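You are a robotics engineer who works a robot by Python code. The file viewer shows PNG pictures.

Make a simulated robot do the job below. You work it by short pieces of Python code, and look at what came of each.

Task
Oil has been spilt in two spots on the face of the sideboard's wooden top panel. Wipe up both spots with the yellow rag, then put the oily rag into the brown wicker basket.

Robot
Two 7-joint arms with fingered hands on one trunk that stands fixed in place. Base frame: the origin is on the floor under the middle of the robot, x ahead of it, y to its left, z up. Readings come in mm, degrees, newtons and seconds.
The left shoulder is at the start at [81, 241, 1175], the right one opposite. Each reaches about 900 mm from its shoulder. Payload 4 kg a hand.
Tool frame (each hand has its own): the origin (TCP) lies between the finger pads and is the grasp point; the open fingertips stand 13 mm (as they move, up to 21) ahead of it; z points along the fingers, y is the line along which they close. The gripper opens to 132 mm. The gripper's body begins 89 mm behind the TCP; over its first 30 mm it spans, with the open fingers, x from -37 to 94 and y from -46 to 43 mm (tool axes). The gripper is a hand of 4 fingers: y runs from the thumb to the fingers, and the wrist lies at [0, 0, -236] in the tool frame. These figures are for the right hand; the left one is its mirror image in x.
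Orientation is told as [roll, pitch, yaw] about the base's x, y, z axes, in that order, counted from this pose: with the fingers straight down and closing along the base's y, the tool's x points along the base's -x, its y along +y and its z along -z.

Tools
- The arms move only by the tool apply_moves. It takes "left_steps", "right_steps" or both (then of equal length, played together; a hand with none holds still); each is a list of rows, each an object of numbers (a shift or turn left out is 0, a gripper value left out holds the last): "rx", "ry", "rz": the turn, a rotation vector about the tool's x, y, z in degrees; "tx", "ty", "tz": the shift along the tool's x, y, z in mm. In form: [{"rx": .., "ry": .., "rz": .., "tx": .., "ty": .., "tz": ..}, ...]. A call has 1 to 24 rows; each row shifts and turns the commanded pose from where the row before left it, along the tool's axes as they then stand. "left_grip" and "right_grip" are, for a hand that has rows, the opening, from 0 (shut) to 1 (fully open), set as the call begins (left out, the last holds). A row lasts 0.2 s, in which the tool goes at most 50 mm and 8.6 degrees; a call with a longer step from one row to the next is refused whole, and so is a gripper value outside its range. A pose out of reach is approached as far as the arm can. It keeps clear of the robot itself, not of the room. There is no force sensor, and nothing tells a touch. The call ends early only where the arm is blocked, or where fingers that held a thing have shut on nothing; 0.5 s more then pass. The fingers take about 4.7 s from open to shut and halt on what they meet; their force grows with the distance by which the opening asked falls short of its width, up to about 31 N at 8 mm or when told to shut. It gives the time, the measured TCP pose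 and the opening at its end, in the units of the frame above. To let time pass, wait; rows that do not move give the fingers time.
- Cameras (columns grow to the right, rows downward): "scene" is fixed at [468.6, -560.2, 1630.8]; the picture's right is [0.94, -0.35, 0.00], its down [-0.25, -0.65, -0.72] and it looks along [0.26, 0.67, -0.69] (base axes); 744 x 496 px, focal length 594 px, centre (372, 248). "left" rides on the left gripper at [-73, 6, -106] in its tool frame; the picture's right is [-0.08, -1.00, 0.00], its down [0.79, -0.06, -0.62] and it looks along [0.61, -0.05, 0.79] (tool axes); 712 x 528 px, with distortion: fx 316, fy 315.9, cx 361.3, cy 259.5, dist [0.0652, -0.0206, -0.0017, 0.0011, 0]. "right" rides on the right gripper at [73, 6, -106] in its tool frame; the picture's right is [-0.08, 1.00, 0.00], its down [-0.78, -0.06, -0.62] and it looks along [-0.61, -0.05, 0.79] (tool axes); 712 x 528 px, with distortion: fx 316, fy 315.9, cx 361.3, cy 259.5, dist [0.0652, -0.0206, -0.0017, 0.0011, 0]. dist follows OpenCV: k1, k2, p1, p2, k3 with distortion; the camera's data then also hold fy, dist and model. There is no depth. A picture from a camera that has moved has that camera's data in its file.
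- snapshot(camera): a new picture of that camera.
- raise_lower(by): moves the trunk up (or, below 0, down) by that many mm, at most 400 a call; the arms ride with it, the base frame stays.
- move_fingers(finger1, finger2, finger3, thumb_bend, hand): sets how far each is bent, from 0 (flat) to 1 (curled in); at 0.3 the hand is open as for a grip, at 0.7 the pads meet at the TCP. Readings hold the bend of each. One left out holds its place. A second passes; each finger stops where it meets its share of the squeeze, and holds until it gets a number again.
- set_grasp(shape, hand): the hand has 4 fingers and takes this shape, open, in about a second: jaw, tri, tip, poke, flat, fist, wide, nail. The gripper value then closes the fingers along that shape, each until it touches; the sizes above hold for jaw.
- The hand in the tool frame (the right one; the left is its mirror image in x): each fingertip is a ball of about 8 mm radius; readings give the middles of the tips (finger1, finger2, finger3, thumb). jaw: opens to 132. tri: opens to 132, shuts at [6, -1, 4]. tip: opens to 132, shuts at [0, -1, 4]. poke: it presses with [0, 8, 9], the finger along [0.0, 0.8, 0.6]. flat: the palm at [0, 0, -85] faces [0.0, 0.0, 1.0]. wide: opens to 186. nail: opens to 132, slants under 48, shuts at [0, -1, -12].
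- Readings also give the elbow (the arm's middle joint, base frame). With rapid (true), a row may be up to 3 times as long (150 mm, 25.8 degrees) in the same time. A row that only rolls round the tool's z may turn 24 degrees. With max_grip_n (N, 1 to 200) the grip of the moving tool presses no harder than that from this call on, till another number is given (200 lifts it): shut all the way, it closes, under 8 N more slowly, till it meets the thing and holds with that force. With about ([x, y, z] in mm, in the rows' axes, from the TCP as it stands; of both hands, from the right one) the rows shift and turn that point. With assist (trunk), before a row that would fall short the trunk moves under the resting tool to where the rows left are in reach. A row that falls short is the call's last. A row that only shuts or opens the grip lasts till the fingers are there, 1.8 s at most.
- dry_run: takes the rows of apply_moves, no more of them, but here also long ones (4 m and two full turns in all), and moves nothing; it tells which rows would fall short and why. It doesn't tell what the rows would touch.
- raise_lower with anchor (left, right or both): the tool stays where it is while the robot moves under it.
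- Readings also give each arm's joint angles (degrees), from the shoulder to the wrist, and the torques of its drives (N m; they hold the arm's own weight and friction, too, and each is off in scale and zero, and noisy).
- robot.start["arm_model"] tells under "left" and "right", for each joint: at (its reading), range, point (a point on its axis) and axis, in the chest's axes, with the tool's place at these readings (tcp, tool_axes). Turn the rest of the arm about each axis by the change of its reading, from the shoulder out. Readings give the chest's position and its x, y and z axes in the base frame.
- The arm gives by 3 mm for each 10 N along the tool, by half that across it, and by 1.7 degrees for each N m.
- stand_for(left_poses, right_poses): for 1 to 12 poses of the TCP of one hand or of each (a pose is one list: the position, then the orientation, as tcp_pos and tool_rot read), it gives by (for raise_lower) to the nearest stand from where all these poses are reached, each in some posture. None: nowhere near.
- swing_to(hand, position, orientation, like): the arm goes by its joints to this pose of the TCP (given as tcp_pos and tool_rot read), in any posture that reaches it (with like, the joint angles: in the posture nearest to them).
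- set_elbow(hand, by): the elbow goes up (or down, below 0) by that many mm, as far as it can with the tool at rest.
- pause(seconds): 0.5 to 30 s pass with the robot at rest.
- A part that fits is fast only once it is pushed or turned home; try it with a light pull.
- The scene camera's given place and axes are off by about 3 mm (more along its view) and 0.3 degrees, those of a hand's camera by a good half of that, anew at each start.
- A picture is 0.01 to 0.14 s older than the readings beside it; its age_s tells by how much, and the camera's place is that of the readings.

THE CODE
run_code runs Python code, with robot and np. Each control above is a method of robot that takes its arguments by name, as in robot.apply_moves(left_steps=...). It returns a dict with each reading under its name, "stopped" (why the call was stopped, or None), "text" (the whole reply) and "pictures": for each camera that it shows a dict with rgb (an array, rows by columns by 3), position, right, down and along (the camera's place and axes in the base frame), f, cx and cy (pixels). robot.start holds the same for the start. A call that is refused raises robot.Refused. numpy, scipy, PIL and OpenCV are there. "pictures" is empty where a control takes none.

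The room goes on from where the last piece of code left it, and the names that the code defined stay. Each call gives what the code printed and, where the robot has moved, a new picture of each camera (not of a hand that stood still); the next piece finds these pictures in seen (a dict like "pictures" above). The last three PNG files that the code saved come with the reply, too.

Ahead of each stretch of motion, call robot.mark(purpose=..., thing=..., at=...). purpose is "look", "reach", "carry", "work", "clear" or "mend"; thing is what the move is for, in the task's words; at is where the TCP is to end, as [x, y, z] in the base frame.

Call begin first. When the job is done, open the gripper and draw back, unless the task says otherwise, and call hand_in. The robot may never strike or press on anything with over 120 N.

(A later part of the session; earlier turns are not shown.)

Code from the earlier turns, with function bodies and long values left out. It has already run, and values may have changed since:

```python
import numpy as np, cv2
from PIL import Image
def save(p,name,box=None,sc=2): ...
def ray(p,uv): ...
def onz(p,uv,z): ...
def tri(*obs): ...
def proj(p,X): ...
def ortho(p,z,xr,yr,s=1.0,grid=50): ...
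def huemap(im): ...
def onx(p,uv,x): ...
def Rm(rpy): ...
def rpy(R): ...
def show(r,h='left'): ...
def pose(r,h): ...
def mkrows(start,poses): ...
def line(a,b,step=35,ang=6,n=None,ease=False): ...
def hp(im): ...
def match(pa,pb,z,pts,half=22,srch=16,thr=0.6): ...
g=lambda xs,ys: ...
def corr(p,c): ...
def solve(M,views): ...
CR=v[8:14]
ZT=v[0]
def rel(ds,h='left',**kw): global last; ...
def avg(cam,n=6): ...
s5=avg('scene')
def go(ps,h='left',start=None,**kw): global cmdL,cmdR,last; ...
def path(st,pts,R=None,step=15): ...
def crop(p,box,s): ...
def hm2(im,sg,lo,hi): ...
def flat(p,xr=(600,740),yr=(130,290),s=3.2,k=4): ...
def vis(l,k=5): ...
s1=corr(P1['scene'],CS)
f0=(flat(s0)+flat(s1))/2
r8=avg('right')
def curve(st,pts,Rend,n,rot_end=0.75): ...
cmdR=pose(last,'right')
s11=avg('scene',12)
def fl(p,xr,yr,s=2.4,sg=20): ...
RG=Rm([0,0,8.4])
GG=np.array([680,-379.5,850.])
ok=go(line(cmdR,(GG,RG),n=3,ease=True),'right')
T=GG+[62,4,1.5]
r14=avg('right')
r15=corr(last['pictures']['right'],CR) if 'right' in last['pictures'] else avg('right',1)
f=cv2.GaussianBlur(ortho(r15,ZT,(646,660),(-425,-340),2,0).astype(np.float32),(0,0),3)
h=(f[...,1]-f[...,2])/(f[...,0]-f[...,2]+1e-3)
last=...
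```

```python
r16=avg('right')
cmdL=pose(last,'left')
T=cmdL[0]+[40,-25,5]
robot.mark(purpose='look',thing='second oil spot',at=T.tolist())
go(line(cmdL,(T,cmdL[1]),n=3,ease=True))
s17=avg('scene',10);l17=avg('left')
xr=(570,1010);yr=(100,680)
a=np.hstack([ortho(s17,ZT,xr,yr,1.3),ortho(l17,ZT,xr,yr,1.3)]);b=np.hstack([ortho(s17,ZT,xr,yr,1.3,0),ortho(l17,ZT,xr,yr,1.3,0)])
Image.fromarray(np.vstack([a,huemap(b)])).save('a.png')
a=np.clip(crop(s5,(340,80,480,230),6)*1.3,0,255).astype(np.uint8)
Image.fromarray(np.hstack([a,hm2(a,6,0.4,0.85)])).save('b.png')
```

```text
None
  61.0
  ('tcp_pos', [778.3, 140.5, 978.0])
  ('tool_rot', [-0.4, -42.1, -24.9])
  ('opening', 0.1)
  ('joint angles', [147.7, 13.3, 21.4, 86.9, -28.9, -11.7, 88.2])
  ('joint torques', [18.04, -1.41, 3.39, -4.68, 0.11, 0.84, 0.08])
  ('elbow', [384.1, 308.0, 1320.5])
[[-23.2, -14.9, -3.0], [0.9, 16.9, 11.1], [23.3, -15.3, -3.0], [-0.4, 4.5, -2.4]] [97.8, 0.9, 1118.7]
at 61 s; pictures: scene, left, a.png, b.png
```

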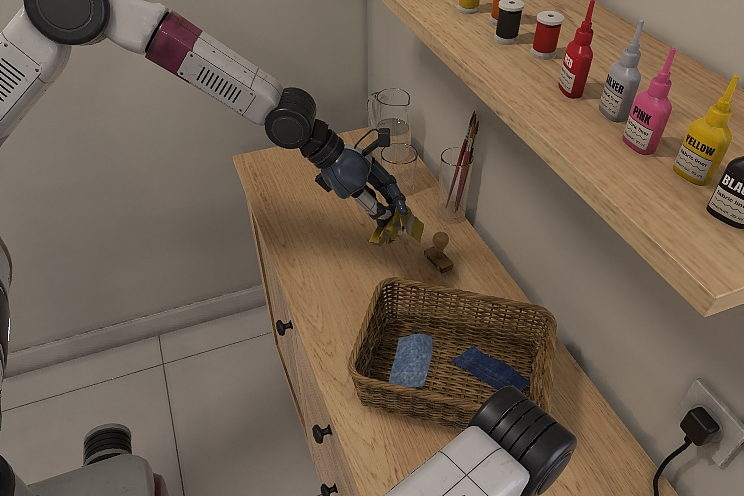

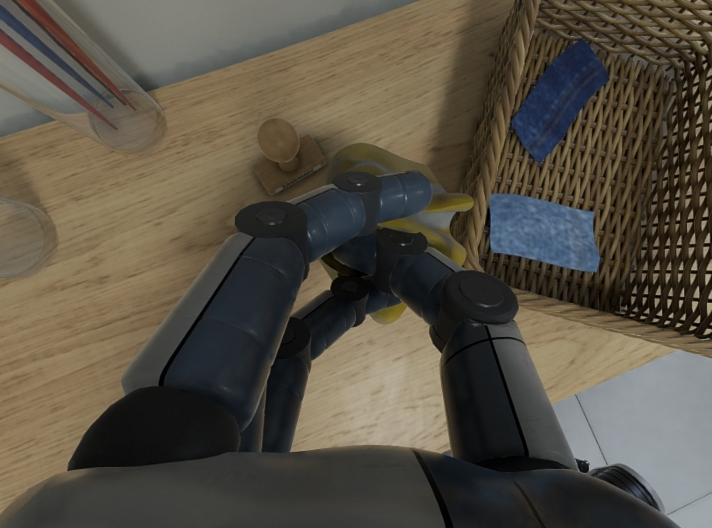

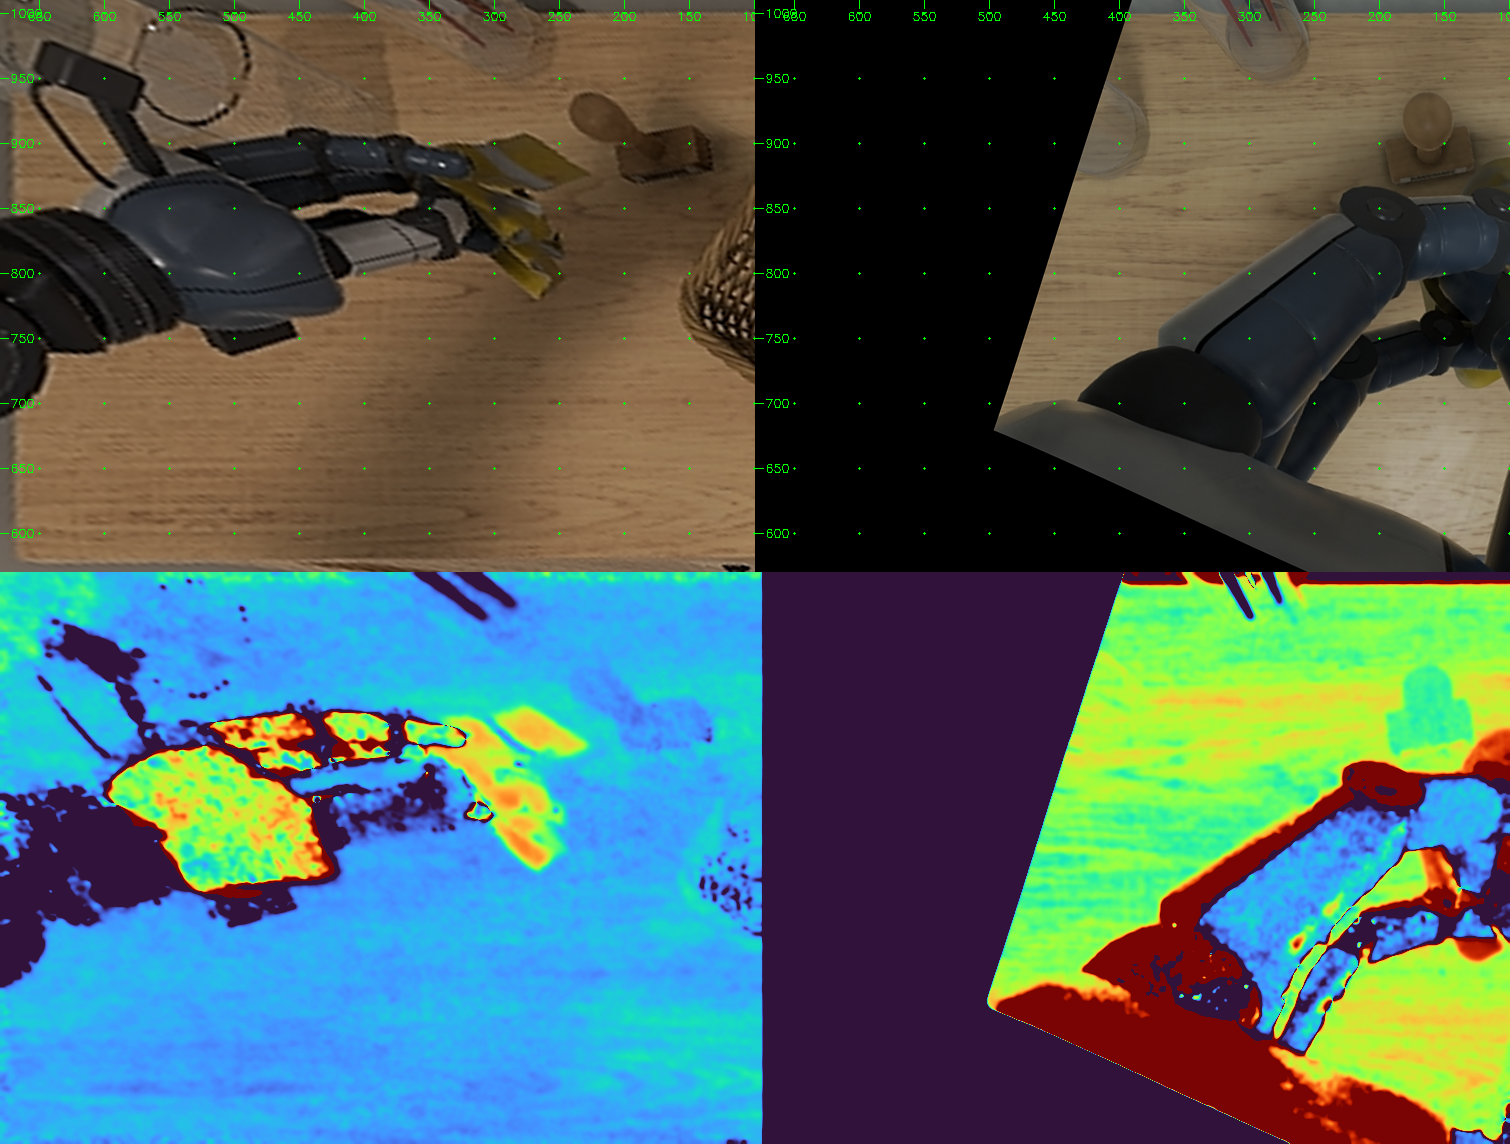

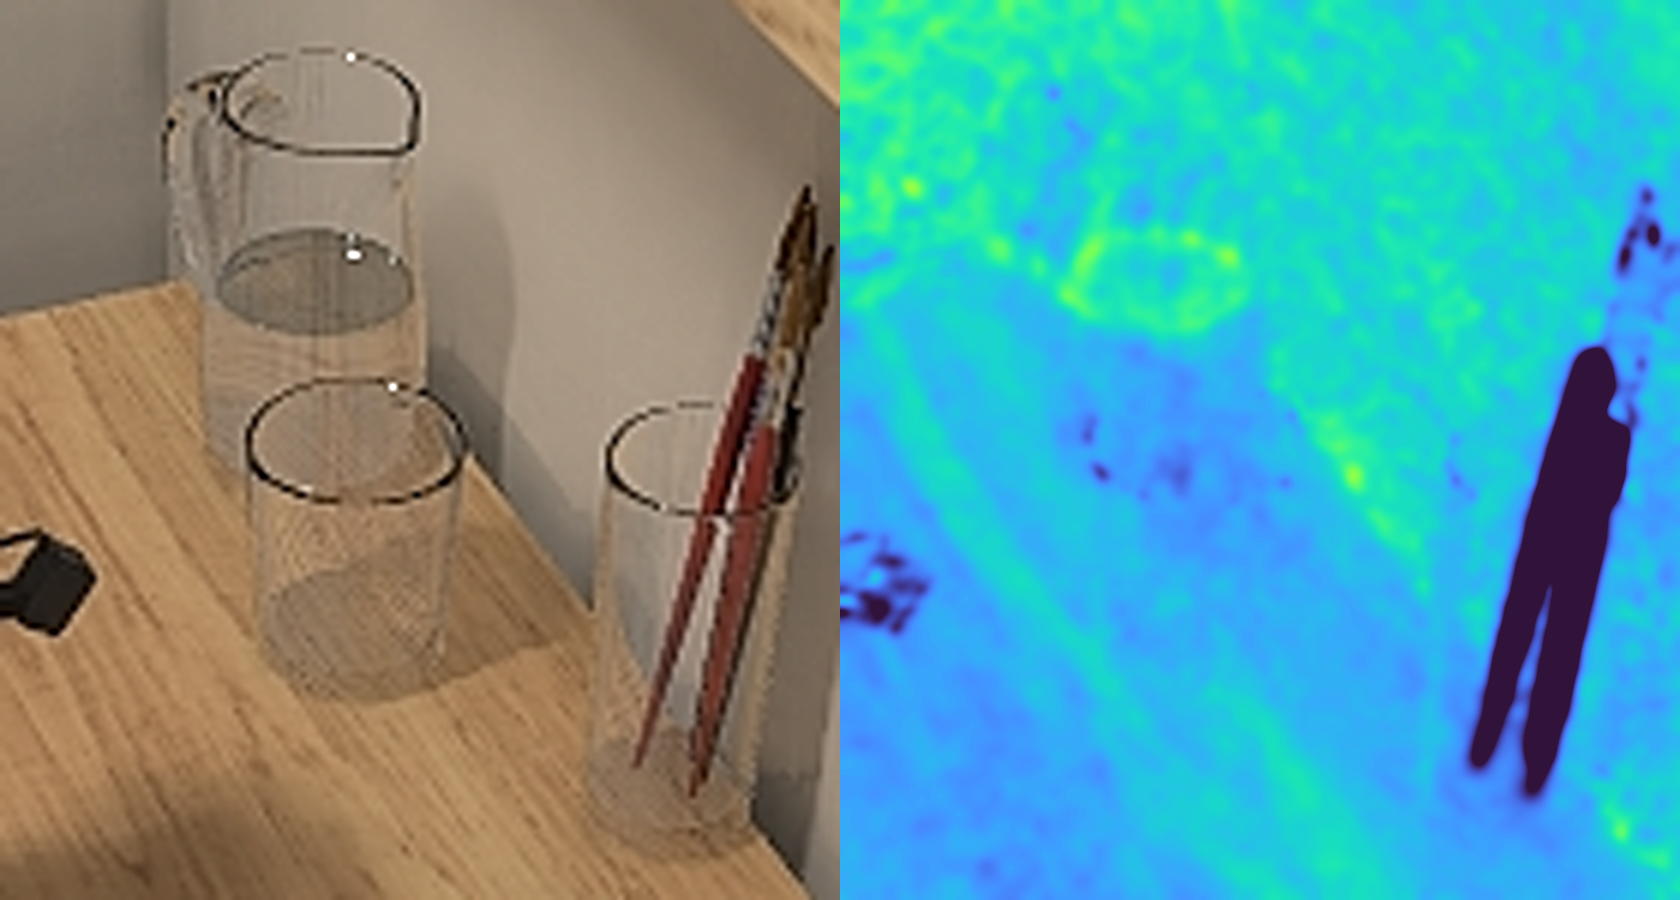

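```python
tips=np.array(last['right_fingertips'])
best=min(np.arange(0,12,0.1),key=lambda r:abs(((Rm([r,-30,-6])@tips.T).T)[0,2]-((Rm([r,-30,-6])@tips.T).T)[3,2]))
RD=Rm([best,-30,-6]);o=(RD@tips.T).T;print(best,o.round(1))
mid=(o[0]+o[3])/2
GD=np.array([680,-572,801.5+8-2.0])-mid;print(GD,GD+RD@[0,0,-236],GD+RD@[94,0,-89],GD+RD@[73,6,-106])
robot.mark(purpose='reach',thing='denim piece',at=GD.round().tolist())
ps=curve(cmdR,[(640,-405,942),(630,-480,940),(640,-550,918),GD+[-15,0,55],GD+[-3,0,12]],RD,13,0.4)+[(GD+[0,0,5],RD),(GD+[0,0,1.5],RD),(GD,RD)]
go(ps,'right')
```

```text
5.9 [[-13.8  75.9  -8.4]
 [  6.8  74.1   2.1]
 [ 26.   72.4  14.3]
 [ -2.3 -75.3  -8.4]]
[ 688.07673461 -572.27948328  815.93672016] [ 568.80903432 -584.1366071  1019.23606665] [ 562.13822595 -568.2417411   845.60469405] [ 571.95097456 -565.02910973  871.28326419]
None
  65.0
  ('tcp_pos', [689.1, -572.4, 818.0])
  ('tool_rot', [5.1, -30.3, -5.9])
  ('opening', 132.1)
  ('joint angles', [119.2, 66.9, 51.1, 70.7, -70.9, -37.3, -89.4])
  ('joint torques', [12.23, -3.4, 3.98, -2.34, 0.02, 0.21, -0.13])
  ('elbow', [273.9, -547.6, 1132.2])
[[22.6, 74.5, 5.1], [-0.2, 74.3, 5.3], [-23.0, 74.7, 4.5], [0.2, -77.0, 3.1]] [97.4, 0.2, 1118.3]
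at 65 s; pictures: scene, right
```

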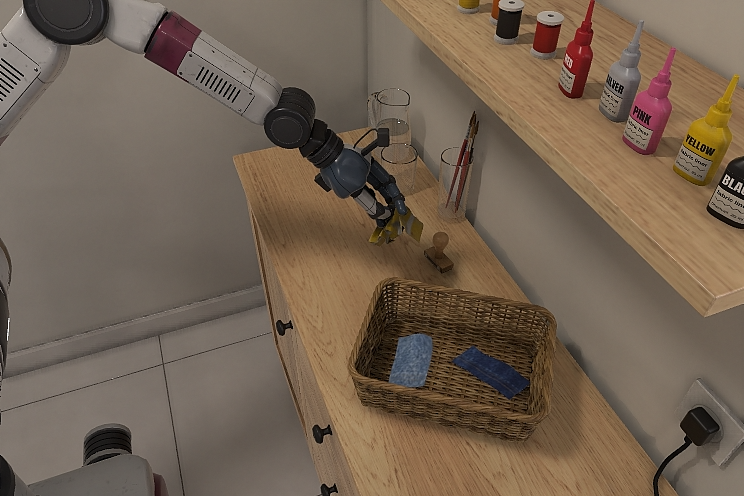

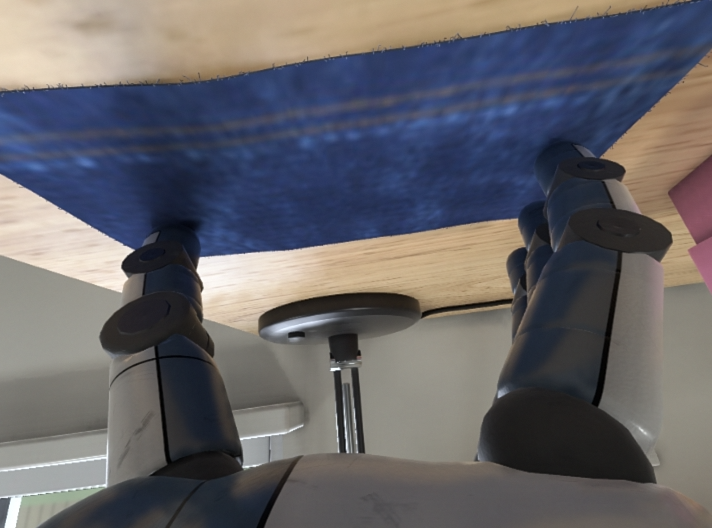

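```python
r18=avg('right',2)
T=GD+[-65,0,0]
robot.mark(purpose='work',thing='denim piece',at=T.round().tolist())
go(line(cmdR,(T,RD),n=7,ease=True),'right')
r19=avg('right')
Image.fromarray(np.hstack([ortho(r19,ZT,(540,860),(-740,-440),2.5),huemap(ortho(r19,ZT,(540,860),(-740,-440),2.5,0))])).save('b.png')
```

```text
None
  66.9
  ('tcp_pos', [623.9, -572.1, 818.9])
  ('tool_rot', [5.3, -30.3, -5.5])
  ('opening', 130.9)
  ('joint angles', [128.2, 79.5, 46.7, 86.5, -84.1, -39.0, -81.5])
  ('joint torques', [9.03, -5.28, 4.89, -2.34, 0.28, -0.25, -0.06])
  ('elbow', [201.1, -574.3, 1127.8])
[[22.3, 73.3, 5.3], [-0.2, 74.3, 5.3], [-23.0, 74.7, 4.5], [-0.4, -74.9, 3.0]] [97.9, -0.2, 1118.1]
at 67 s; pictures: scene, right, b.png
```

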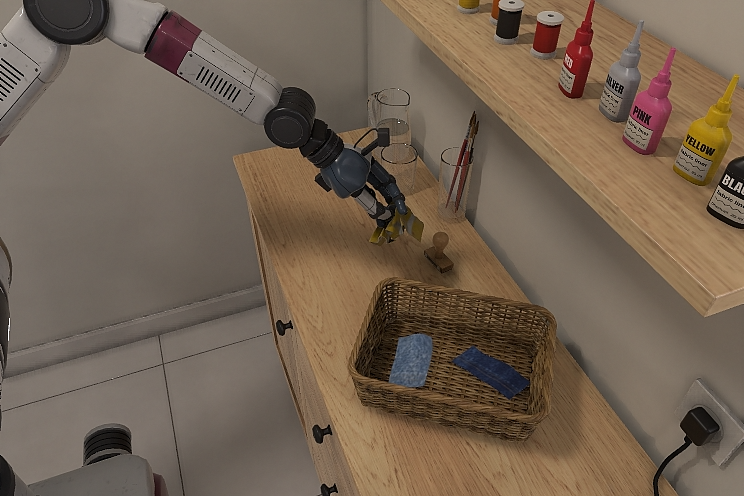

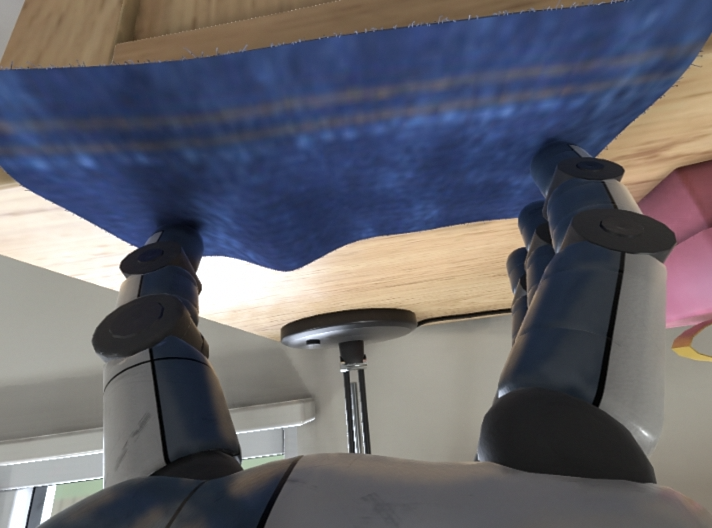

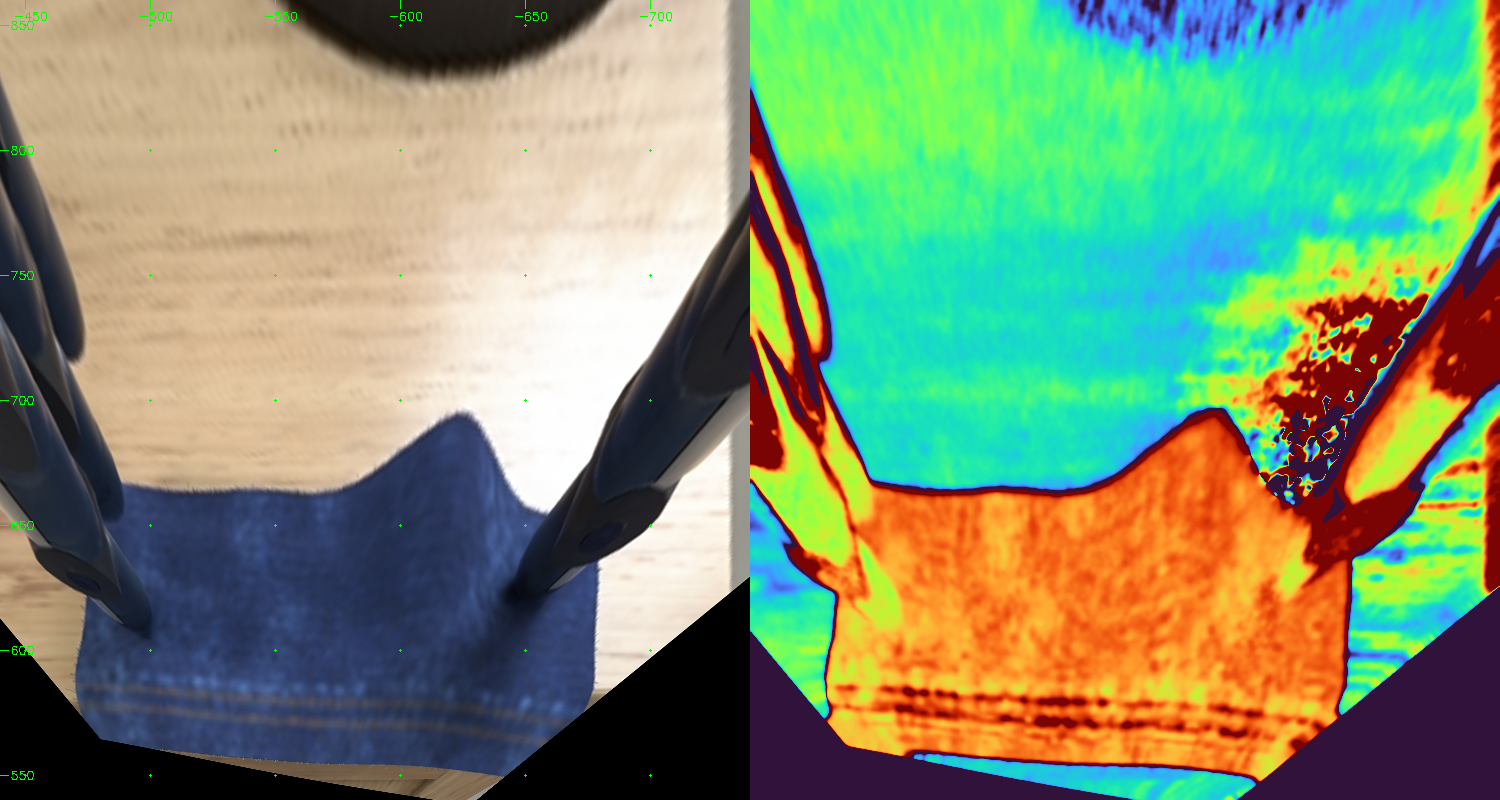

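```python
robot.mark(purpose='work',thing='denim piece',at=GD.round().tolist())
ok=go(line(cmdR,(GD,RD),n=7,ease=True),'right')
if ok:
    robot.mark(purpose='clear',thing='denim piece',at=[520,-520,1010])
    ps=[(GD+[0,0,8],RD),(GD+[-2,0,25],RD)]
    ps+=curve(ps[-1],[GD+[-40,10,100],(520,-520,1010)],Rm([0,-12,-3]),8,1.0)
    go(ps,'right')
r20=avg('right');s20=avg('scene',10)
def hc(p,xr,yr,s):
    a=ortho(p,ZT,xr,yr,s,0).astype(np.float32)+2
    l=np.log(cv2.GaussianBlur(a,(0,0),1.2*s));return vis(l-cv2.GaussianBlur(l,(0,0),30*s),4)
Image.fromarray(np.vstack([hc(s11,(575,1005),(-330,670),1.5),hc(s1,(575,1005),(-330,670),1.5)])).save('a.png')
a=ortho(r20,ZT,(560,1010),(-760,-150),1.3,0)
Image.fromarray(np.vstack([np.hstack([ortho(r20,ZT,(560,1010),(-760,-150),1.3),ortho(r8,ZT,(560,1010),(-760,-150),1.3)]),np.hstack([huemap(a),hc(r20,(560,1010),(-760,-150),1.3)])])).save('b.png')
```

```text
None
  68.7
  ('tcp_pos', [688.0, -573.4, 818.3])
  ('tool_rot', [5.0, -30.1, -5.8])
  ('opening', 131.9)
  ('joint angles', [118.4, 67.1, 52.2, 70.6, -71.4, -37.8, -89.3])
  ('joint torques', [12.56, -4.15, 4.72, -2.15, 0.25, 0.42, -0.15])
  ('elbow', [273.6, -549.4, 1134.4])
[[23.7, 74.2, 5.3], [-0.2, 74.3, 5.3], [-23.0, 74.7, 4.5], [0.2, -75.9, 3.7]] [97.3, 0.9, 1119.1]
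None
  71.6
  ('tcp_pos', [519.8, -521.3, 1007.2])
  ('tool_rot', [0.0, -12.5, -3.2])
  ('opening', 131.6)
  ('joint angles', [156.6, 83.8, 55.3, 101.4, -85.9, -93.5, -70.5])
  ('joint torques', [9.66, -11.69, 6.57, -1.45, 0.07, 0.46, -0.24])
  ('elbow', [169.6, -582.7, 1151.4])
[[22.9, 75.6, 4.7], [-0.2, 74.3, 5.3], [-23.0, 74.7, 4.5], [0.4, -75.3, 3.0]] [97.9, 0.5, 1119.2]
at 72 s; pictures: scene, right, a.png, b.png
```

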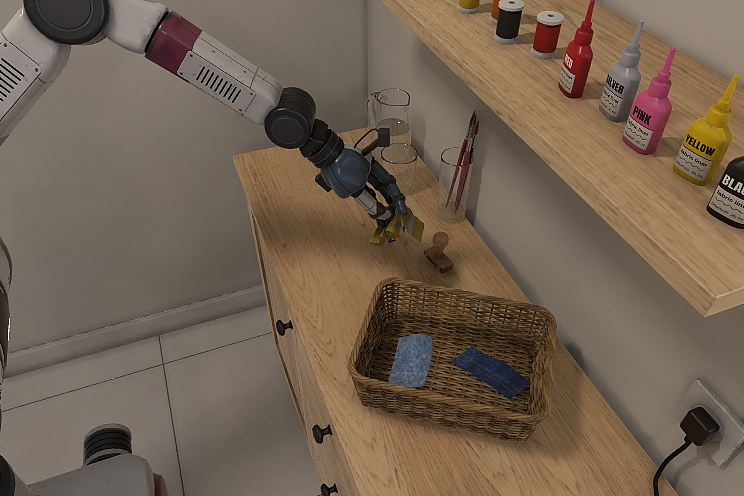

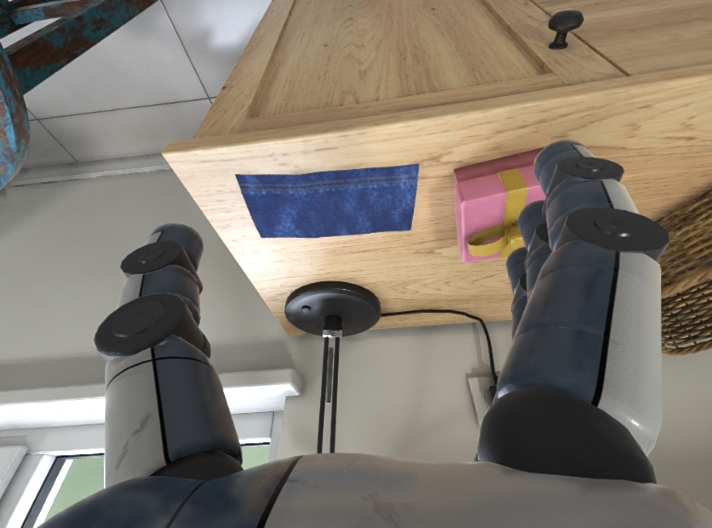

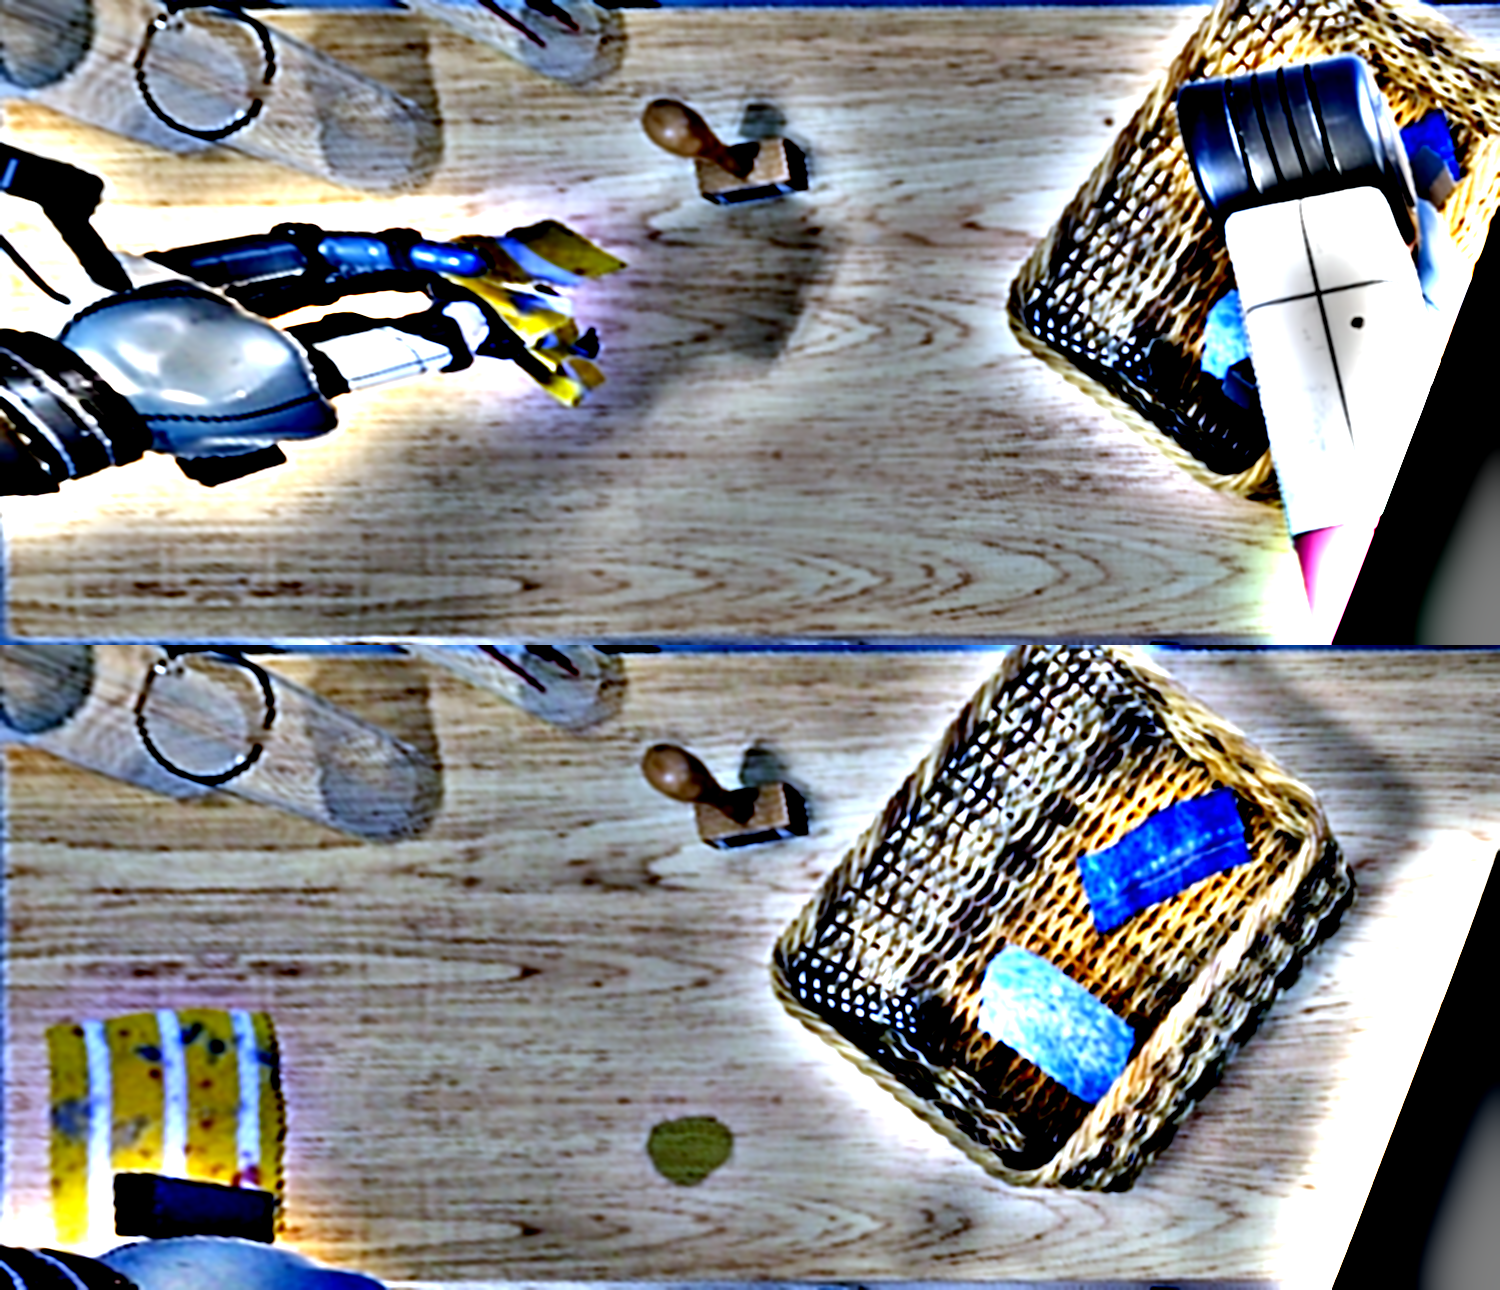

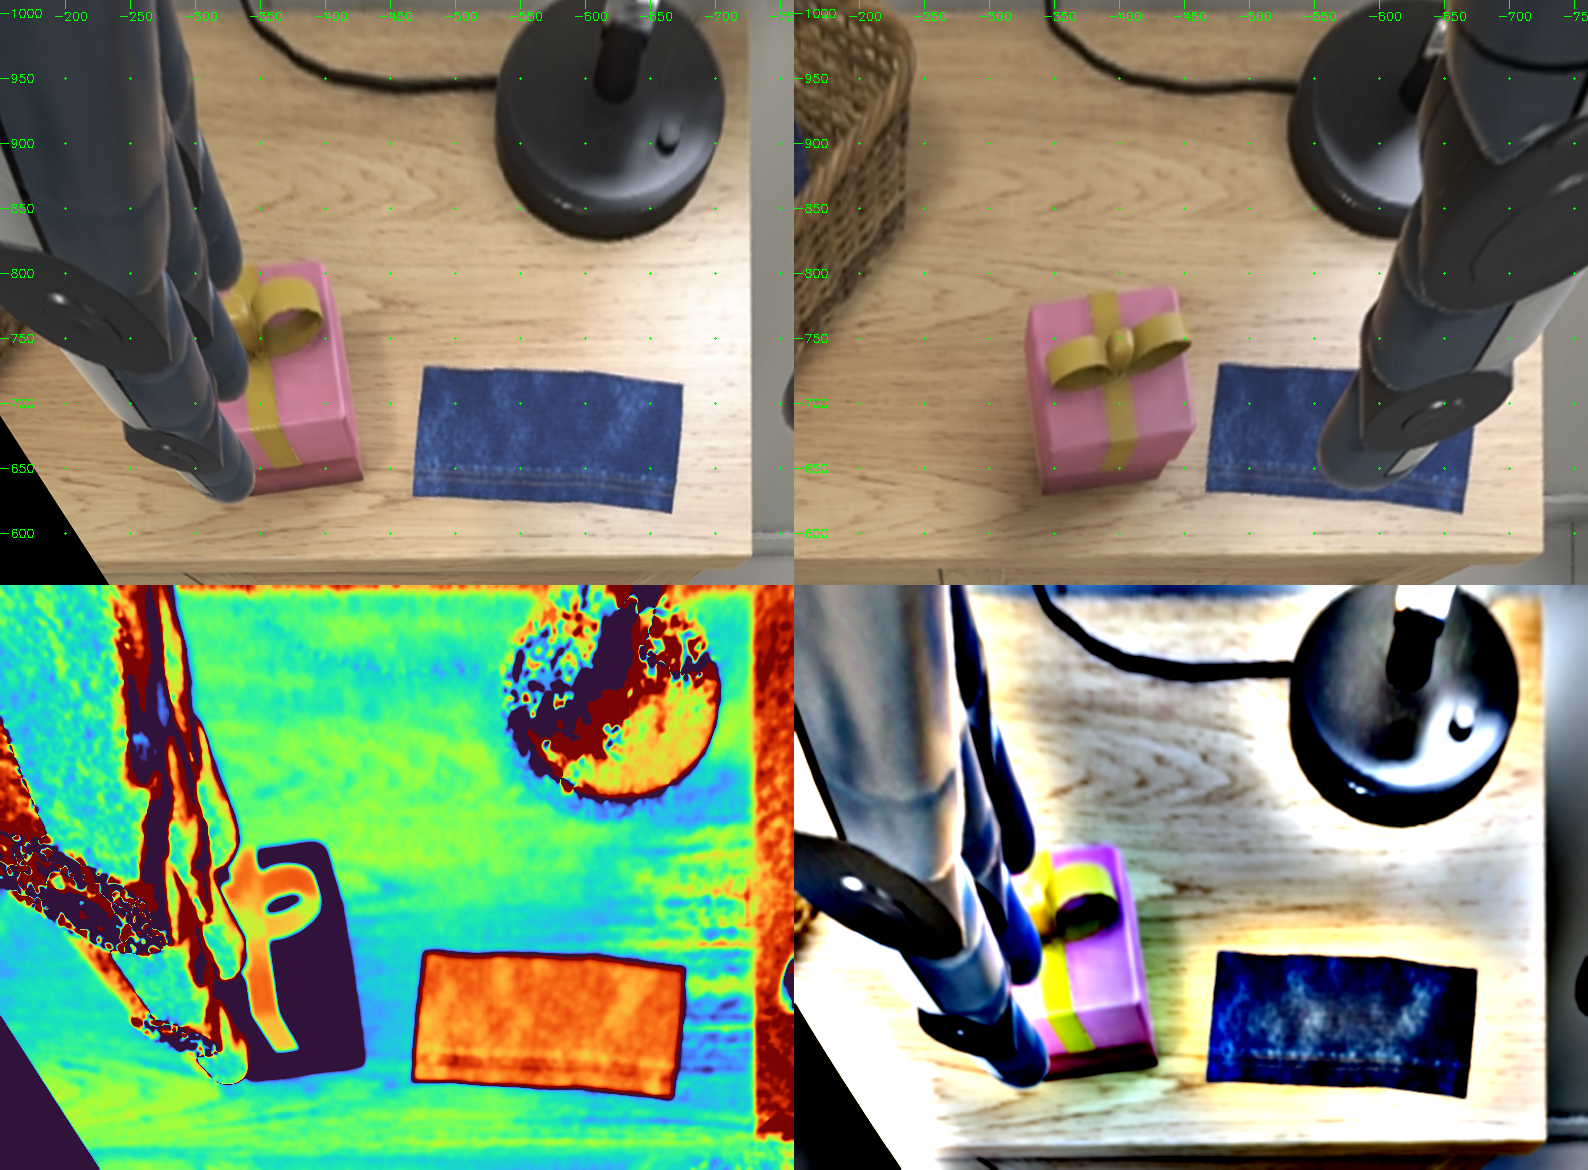

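```python
l20=avg('left')
xr=(600,740);yr=(130,290)
top=np.hstack([vis(f0),vis(flat(s20)),np.clip(ortho(l20,ZT,xr,yr,3.2)*1.3,0,255).astype(np.uint8)])
bot=np.hstack([hm2(ortho(s1,ZT,xr,yr,3.2,0),3,0.45,0.68),hm2(ortho(s20,ZT,xr,yr,3.2,0),3,0.45,0.68),hm2(ortho(l20,ZT,xr,yr,3.2,0),3,0.55,0.85)])
Image.fromarray(np.vstack([top,bot])).save('a.png')
cmdL=pose(last,'left')
for P in ([775,-62,862],[760,-45,862]):
    for o in ([0,-20,-30],[0,-30,-35],[-10,-25,-35]):
        ps=curve(cmdL,[(772,50,990),(P[0]-5,P[1]+15,965),(P[0]-2,P[1]+2,910),P],Rm(o),12)
        print(P,o,robot.dry_run(left_steps=mkrows(cmdL,ps))['text'])
```

```text
[775, -62, 862] [0, -20, -30] every row is in reach
left fingertips at the last pose, as now bent (base frame): [[784.0, -85.0, 873.0], [785.0, -50.0, 852.0], [746.0, -63.0, 857.0], [775.0, -58.0, 864.0]]
[775, -62, 862] [0, -30, -35] every row is in reach
left fingertips at the last pose, as now bent (base frame): [[780.0, -85.0, 876.0], [787.0, -52.0, 853.0], [747.0, -62.0, 854.0], [775.0, -58.0, 864.0]]
[775, -62, 862] [-10, -25, -35] every row is in reach
left fingertips at the last pose, as now bent (base frame): [[780.0, -84.0, 877.0], [786.0, -54.0, 850.0], [746.0, -60.0, 858.0], [775.0, -58.0, 864.0]]
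[760, -45, 862] [0, -20, -30] every row is in reach
left fingertips at the last pose, as now bent (base frame): [[768.0, -68.0, 873.0], [769.0, -33.0, 852.0], [731.0, -47.0, 857.0], [759.0, -41.0, 864.0]]
[760, -45, 862] [0, -30, -35] every row is in reach
left fingertips at the last pose, as now bent (base frame): [[765.0, -68.0, 877.0], [772.0, -35.0, 853.0], [732.0, -45.0, 854.0], [760.0, -41.0, 864.0]]
[760, -45, 862] [-10, -25, -35] every row is in reach
left fingertips at the last pose, as now bent (base frame): [[765.0, -67.0, 877.0], [771.0, -37.0, 850.0], [731.0, -43.0, 858.0], [760.0, -41.0, 864.0]]
at 72 s; pictures: scene, a.png
```

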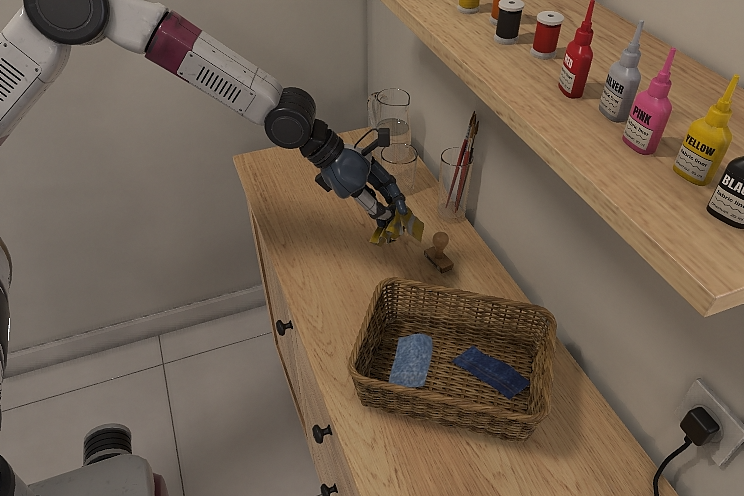

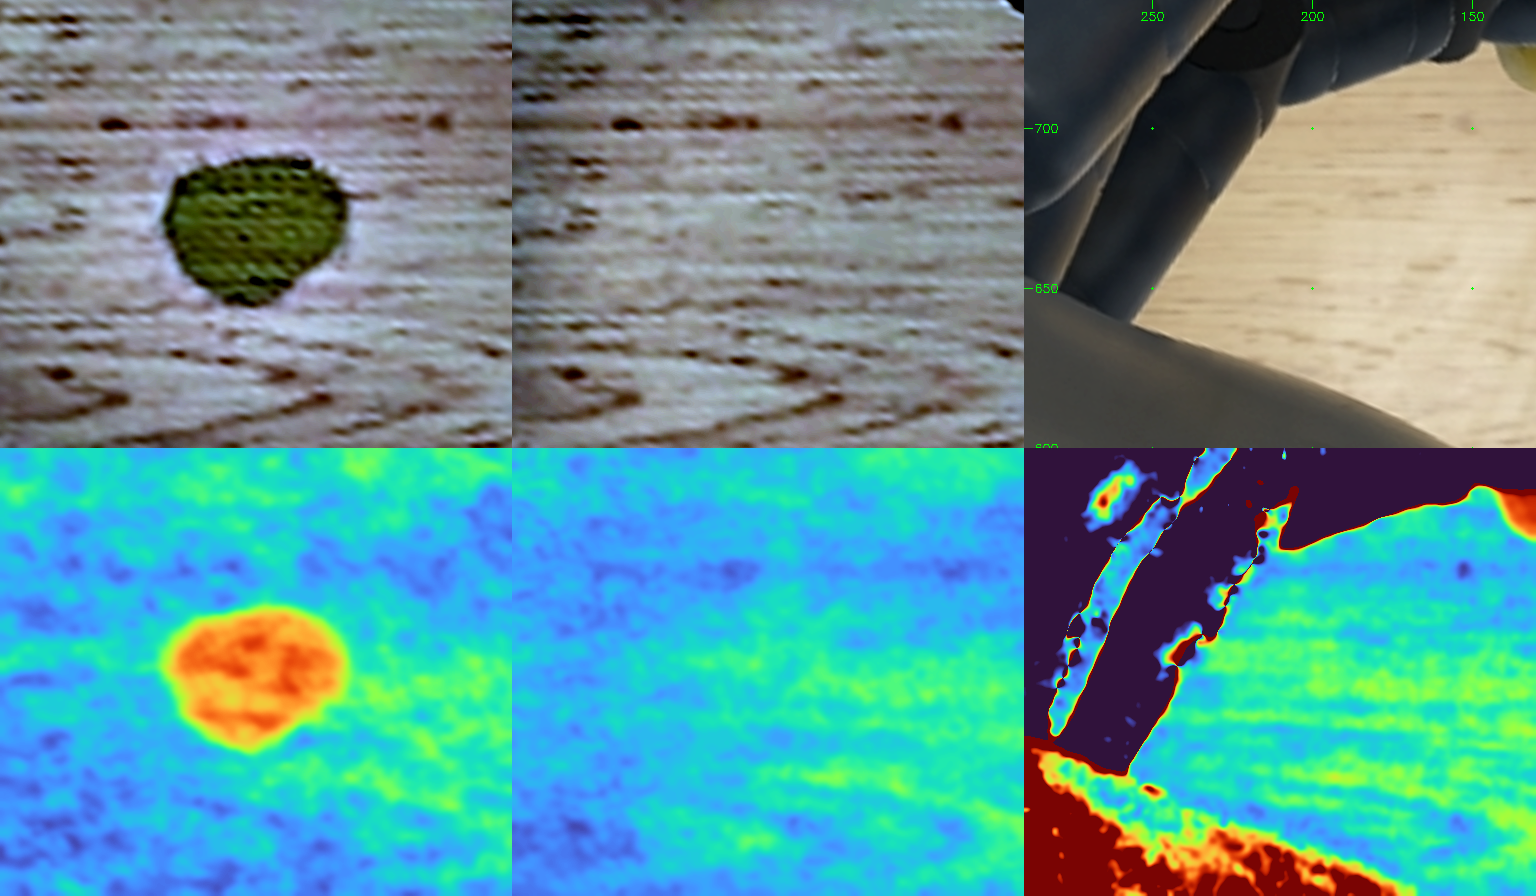

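```python
PB=np.array([773,-68,846.]);RK=Rm([0,-23,-35])
robot.mark(purpose='carry',thing='oily rag',at=PB.tolist())
ps=curve(cmdL,[(773,50,990),(768,-52,970),(771,-66,910),PB],RK,13)
ok=go(ps)
if ok:
    robot.mark(purpose='clear',thing='oily rag',at=[740,-45,990])
    last=robot.apply_moves(left_steps=[{}],left_grip=0.6);show(last);print(last['left_fingertips'])
```

```text
None
  75.5
  ('tcp_pos', [771.8, -65.2, 847.0])
  ('tool_rot', [0.0, -23.0, -34.8])
  ('opening', 0.1)
  ('joint angles', [120.1, -14.4, 29.2, 44.1, -26.9, -41.7, 89.1])
  ('joint torques', [21.01, 2.08, 2.34, -4.71, 0.11, 0.36, 0.03])
  ('elbow', [438.6, 141.6, 1176.0])
[[-23.2, -14.9, -3.0], [-0.3, 16.2, 10.5], [23.3, -15.3, -3.0], [0.5, 4.9, -1.5]] [97.6, 0.4, 1120.9]
None
  76.8
  ('tcp_pos', [771.8, -65.2, 847.1])
  ('tool_rot', [0.0, -23.0, -34.8])
  ('opening', 80.5)
  ('joint angles', [120.1, -14.4, 29.2, 44.1, -26.9, -41.7, 89.1])
  ('joint torques', [20.83, 1.77, 2.17, -4.84, 0.06, 0.44, 0.05])
  ('elbow', [438.6, 141.6, 1176.0])
[[-23.0, 48.5, 4.4], [0.4, 49.4, 4.9], [21.9, 47.6, 5.5], [-0.2, -49.3, 3.1]]
at 77 s; pictures: scene, left
```

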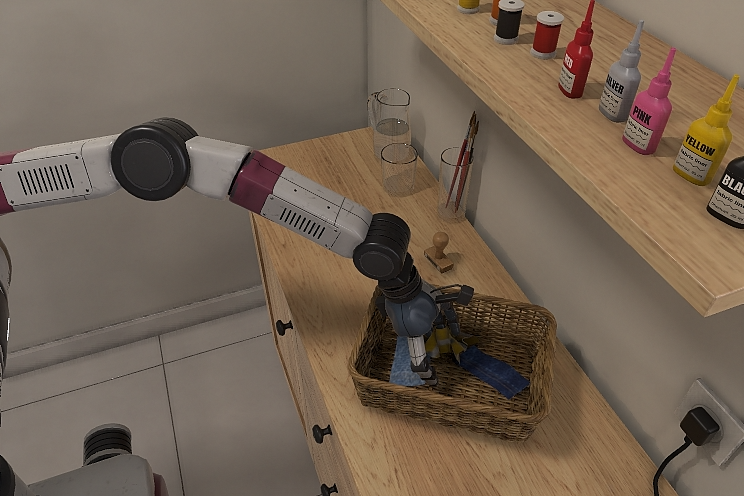

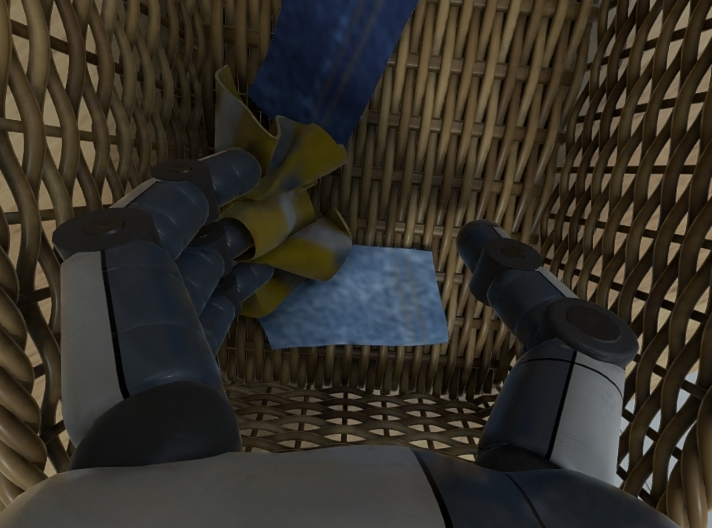

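```python
l21=avg('left');s21=avg('scene')
a=np.clip(crop(l21,(130,40,400,360),3.2).astype(float)*2.4,0,255).astype(np.uint8)
b=np.clip(crop(s21,(400,290,490,392),10).astype(float)*2,0,255).astype(np.uint8)
Image.fromarray(a).save('a.png');Image.fromarray(b).save('b.png')
```

```text
at 77 s; pictures: a.png, b.png
```

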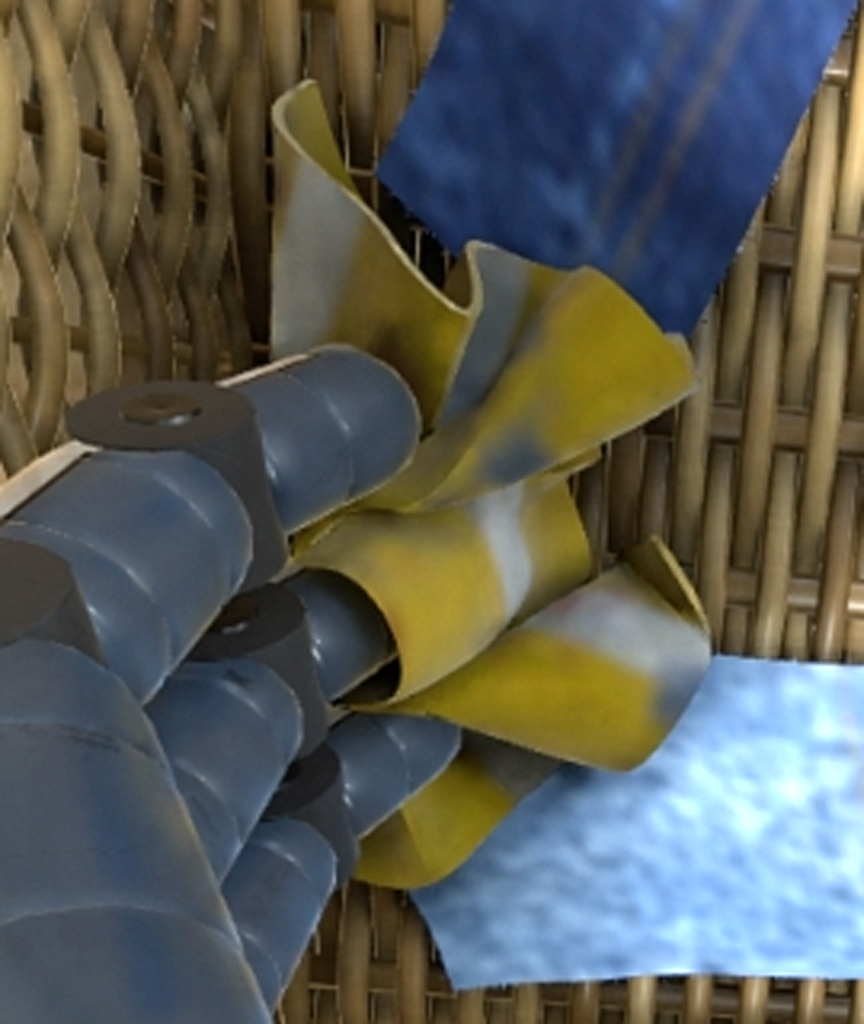

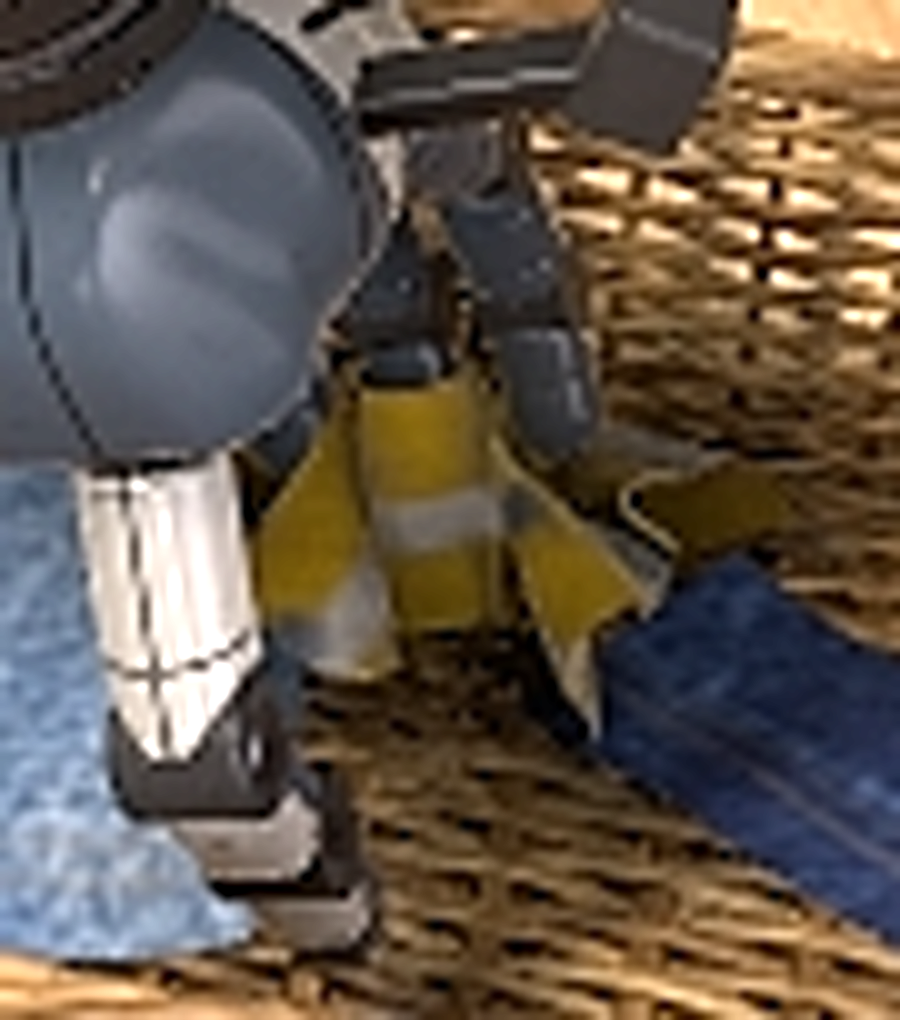

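```python
robot.mark(purpose='mend',thing='oily rag',at=PB.tolist())
last=robot.move_fingers(finger1=0.68,finger2=0.36,finger3=0.68,hand='left');show(last);print(last['left_fingertips'],last['left_bend'])
```

```text
None
  78.1
  ('tcp_pos', [771.8, -65.3, 847.1])
  ('tool_rot', [0.1, -23.1, -34.9])
  ('opening', 51.2)
  ('joint angles', [120.1, -14.4, 29.2, 44.1, -26.9, -41.7, 89.1])
  ('joint torques', [20.75, 1.58, 2.19, -4.79, 0.09, 0.44, 0.04])
  ('elbow', [438.6, 141.6, 1176.0])
[[-23.0, 13.1, 4.9], [-0.4, 63.5, 6.0], [23.2, 12.6, 5.7], [-0.2, -49.3, 3.1]] [0.67, 0.36, 0.67, 0.47]
at 78 s; pictures: scene, left
```

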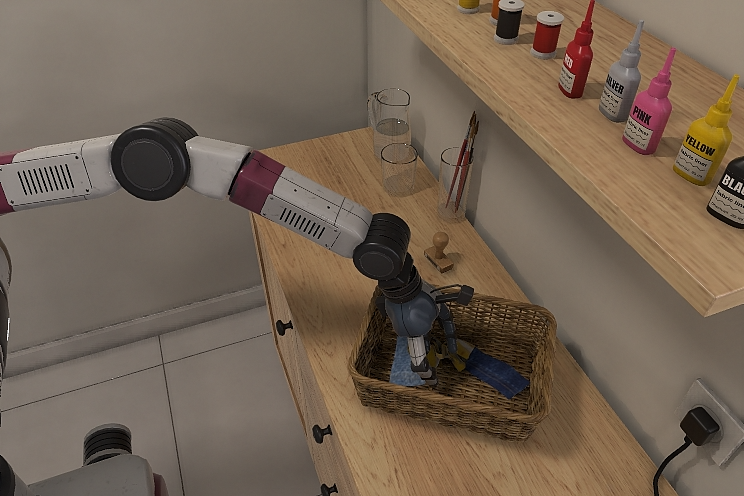

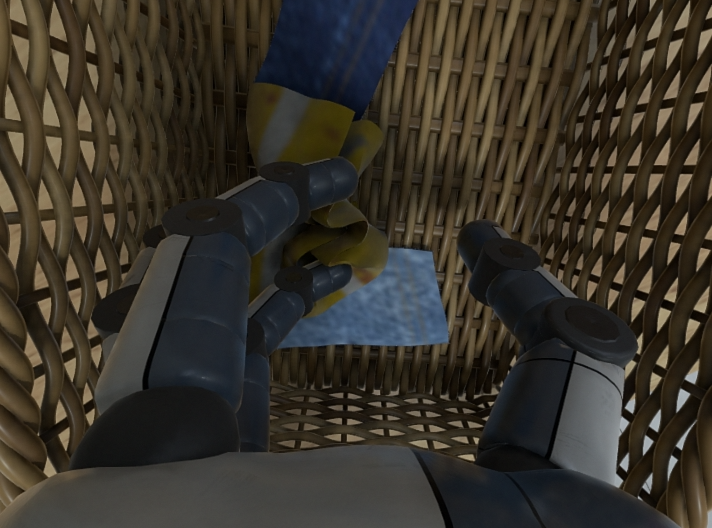

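```python
robot.mark(purpose='clear',thing='oily rag',at=[750,-52,950])
go([(PB+d,RK) for d in ([-2,1,10],[-6,4,30],[-11,8,55],[-17,12,82],[-23,16,104])])
```

```text
None
  79.9
  ('tcp_pos', [747.8, -50.7, 950.5])
  ('tool_rot', [0.1, -23.2, -34.9])
  ('opening', 49.8)
  ('joint angles', [135.9, -9.3, 33.1, 58.1, -26.3, -44.5, 91.5])
  ('joint torques', [19.4, 3.36, 2.86, -5.22, 0.13, 0.38, 0.01])
  ('elbow', [419.3, 164.9, 1264.3])
[[-23.3, 10.5, 5.4], [-0.4, 63.5, 6.0], [23.6, 10.7, 4.9], [-0.2, -49.3, 3.1]] [97.7, 0.3, 1120.6]
at 80 s; pictures: scene, left
```

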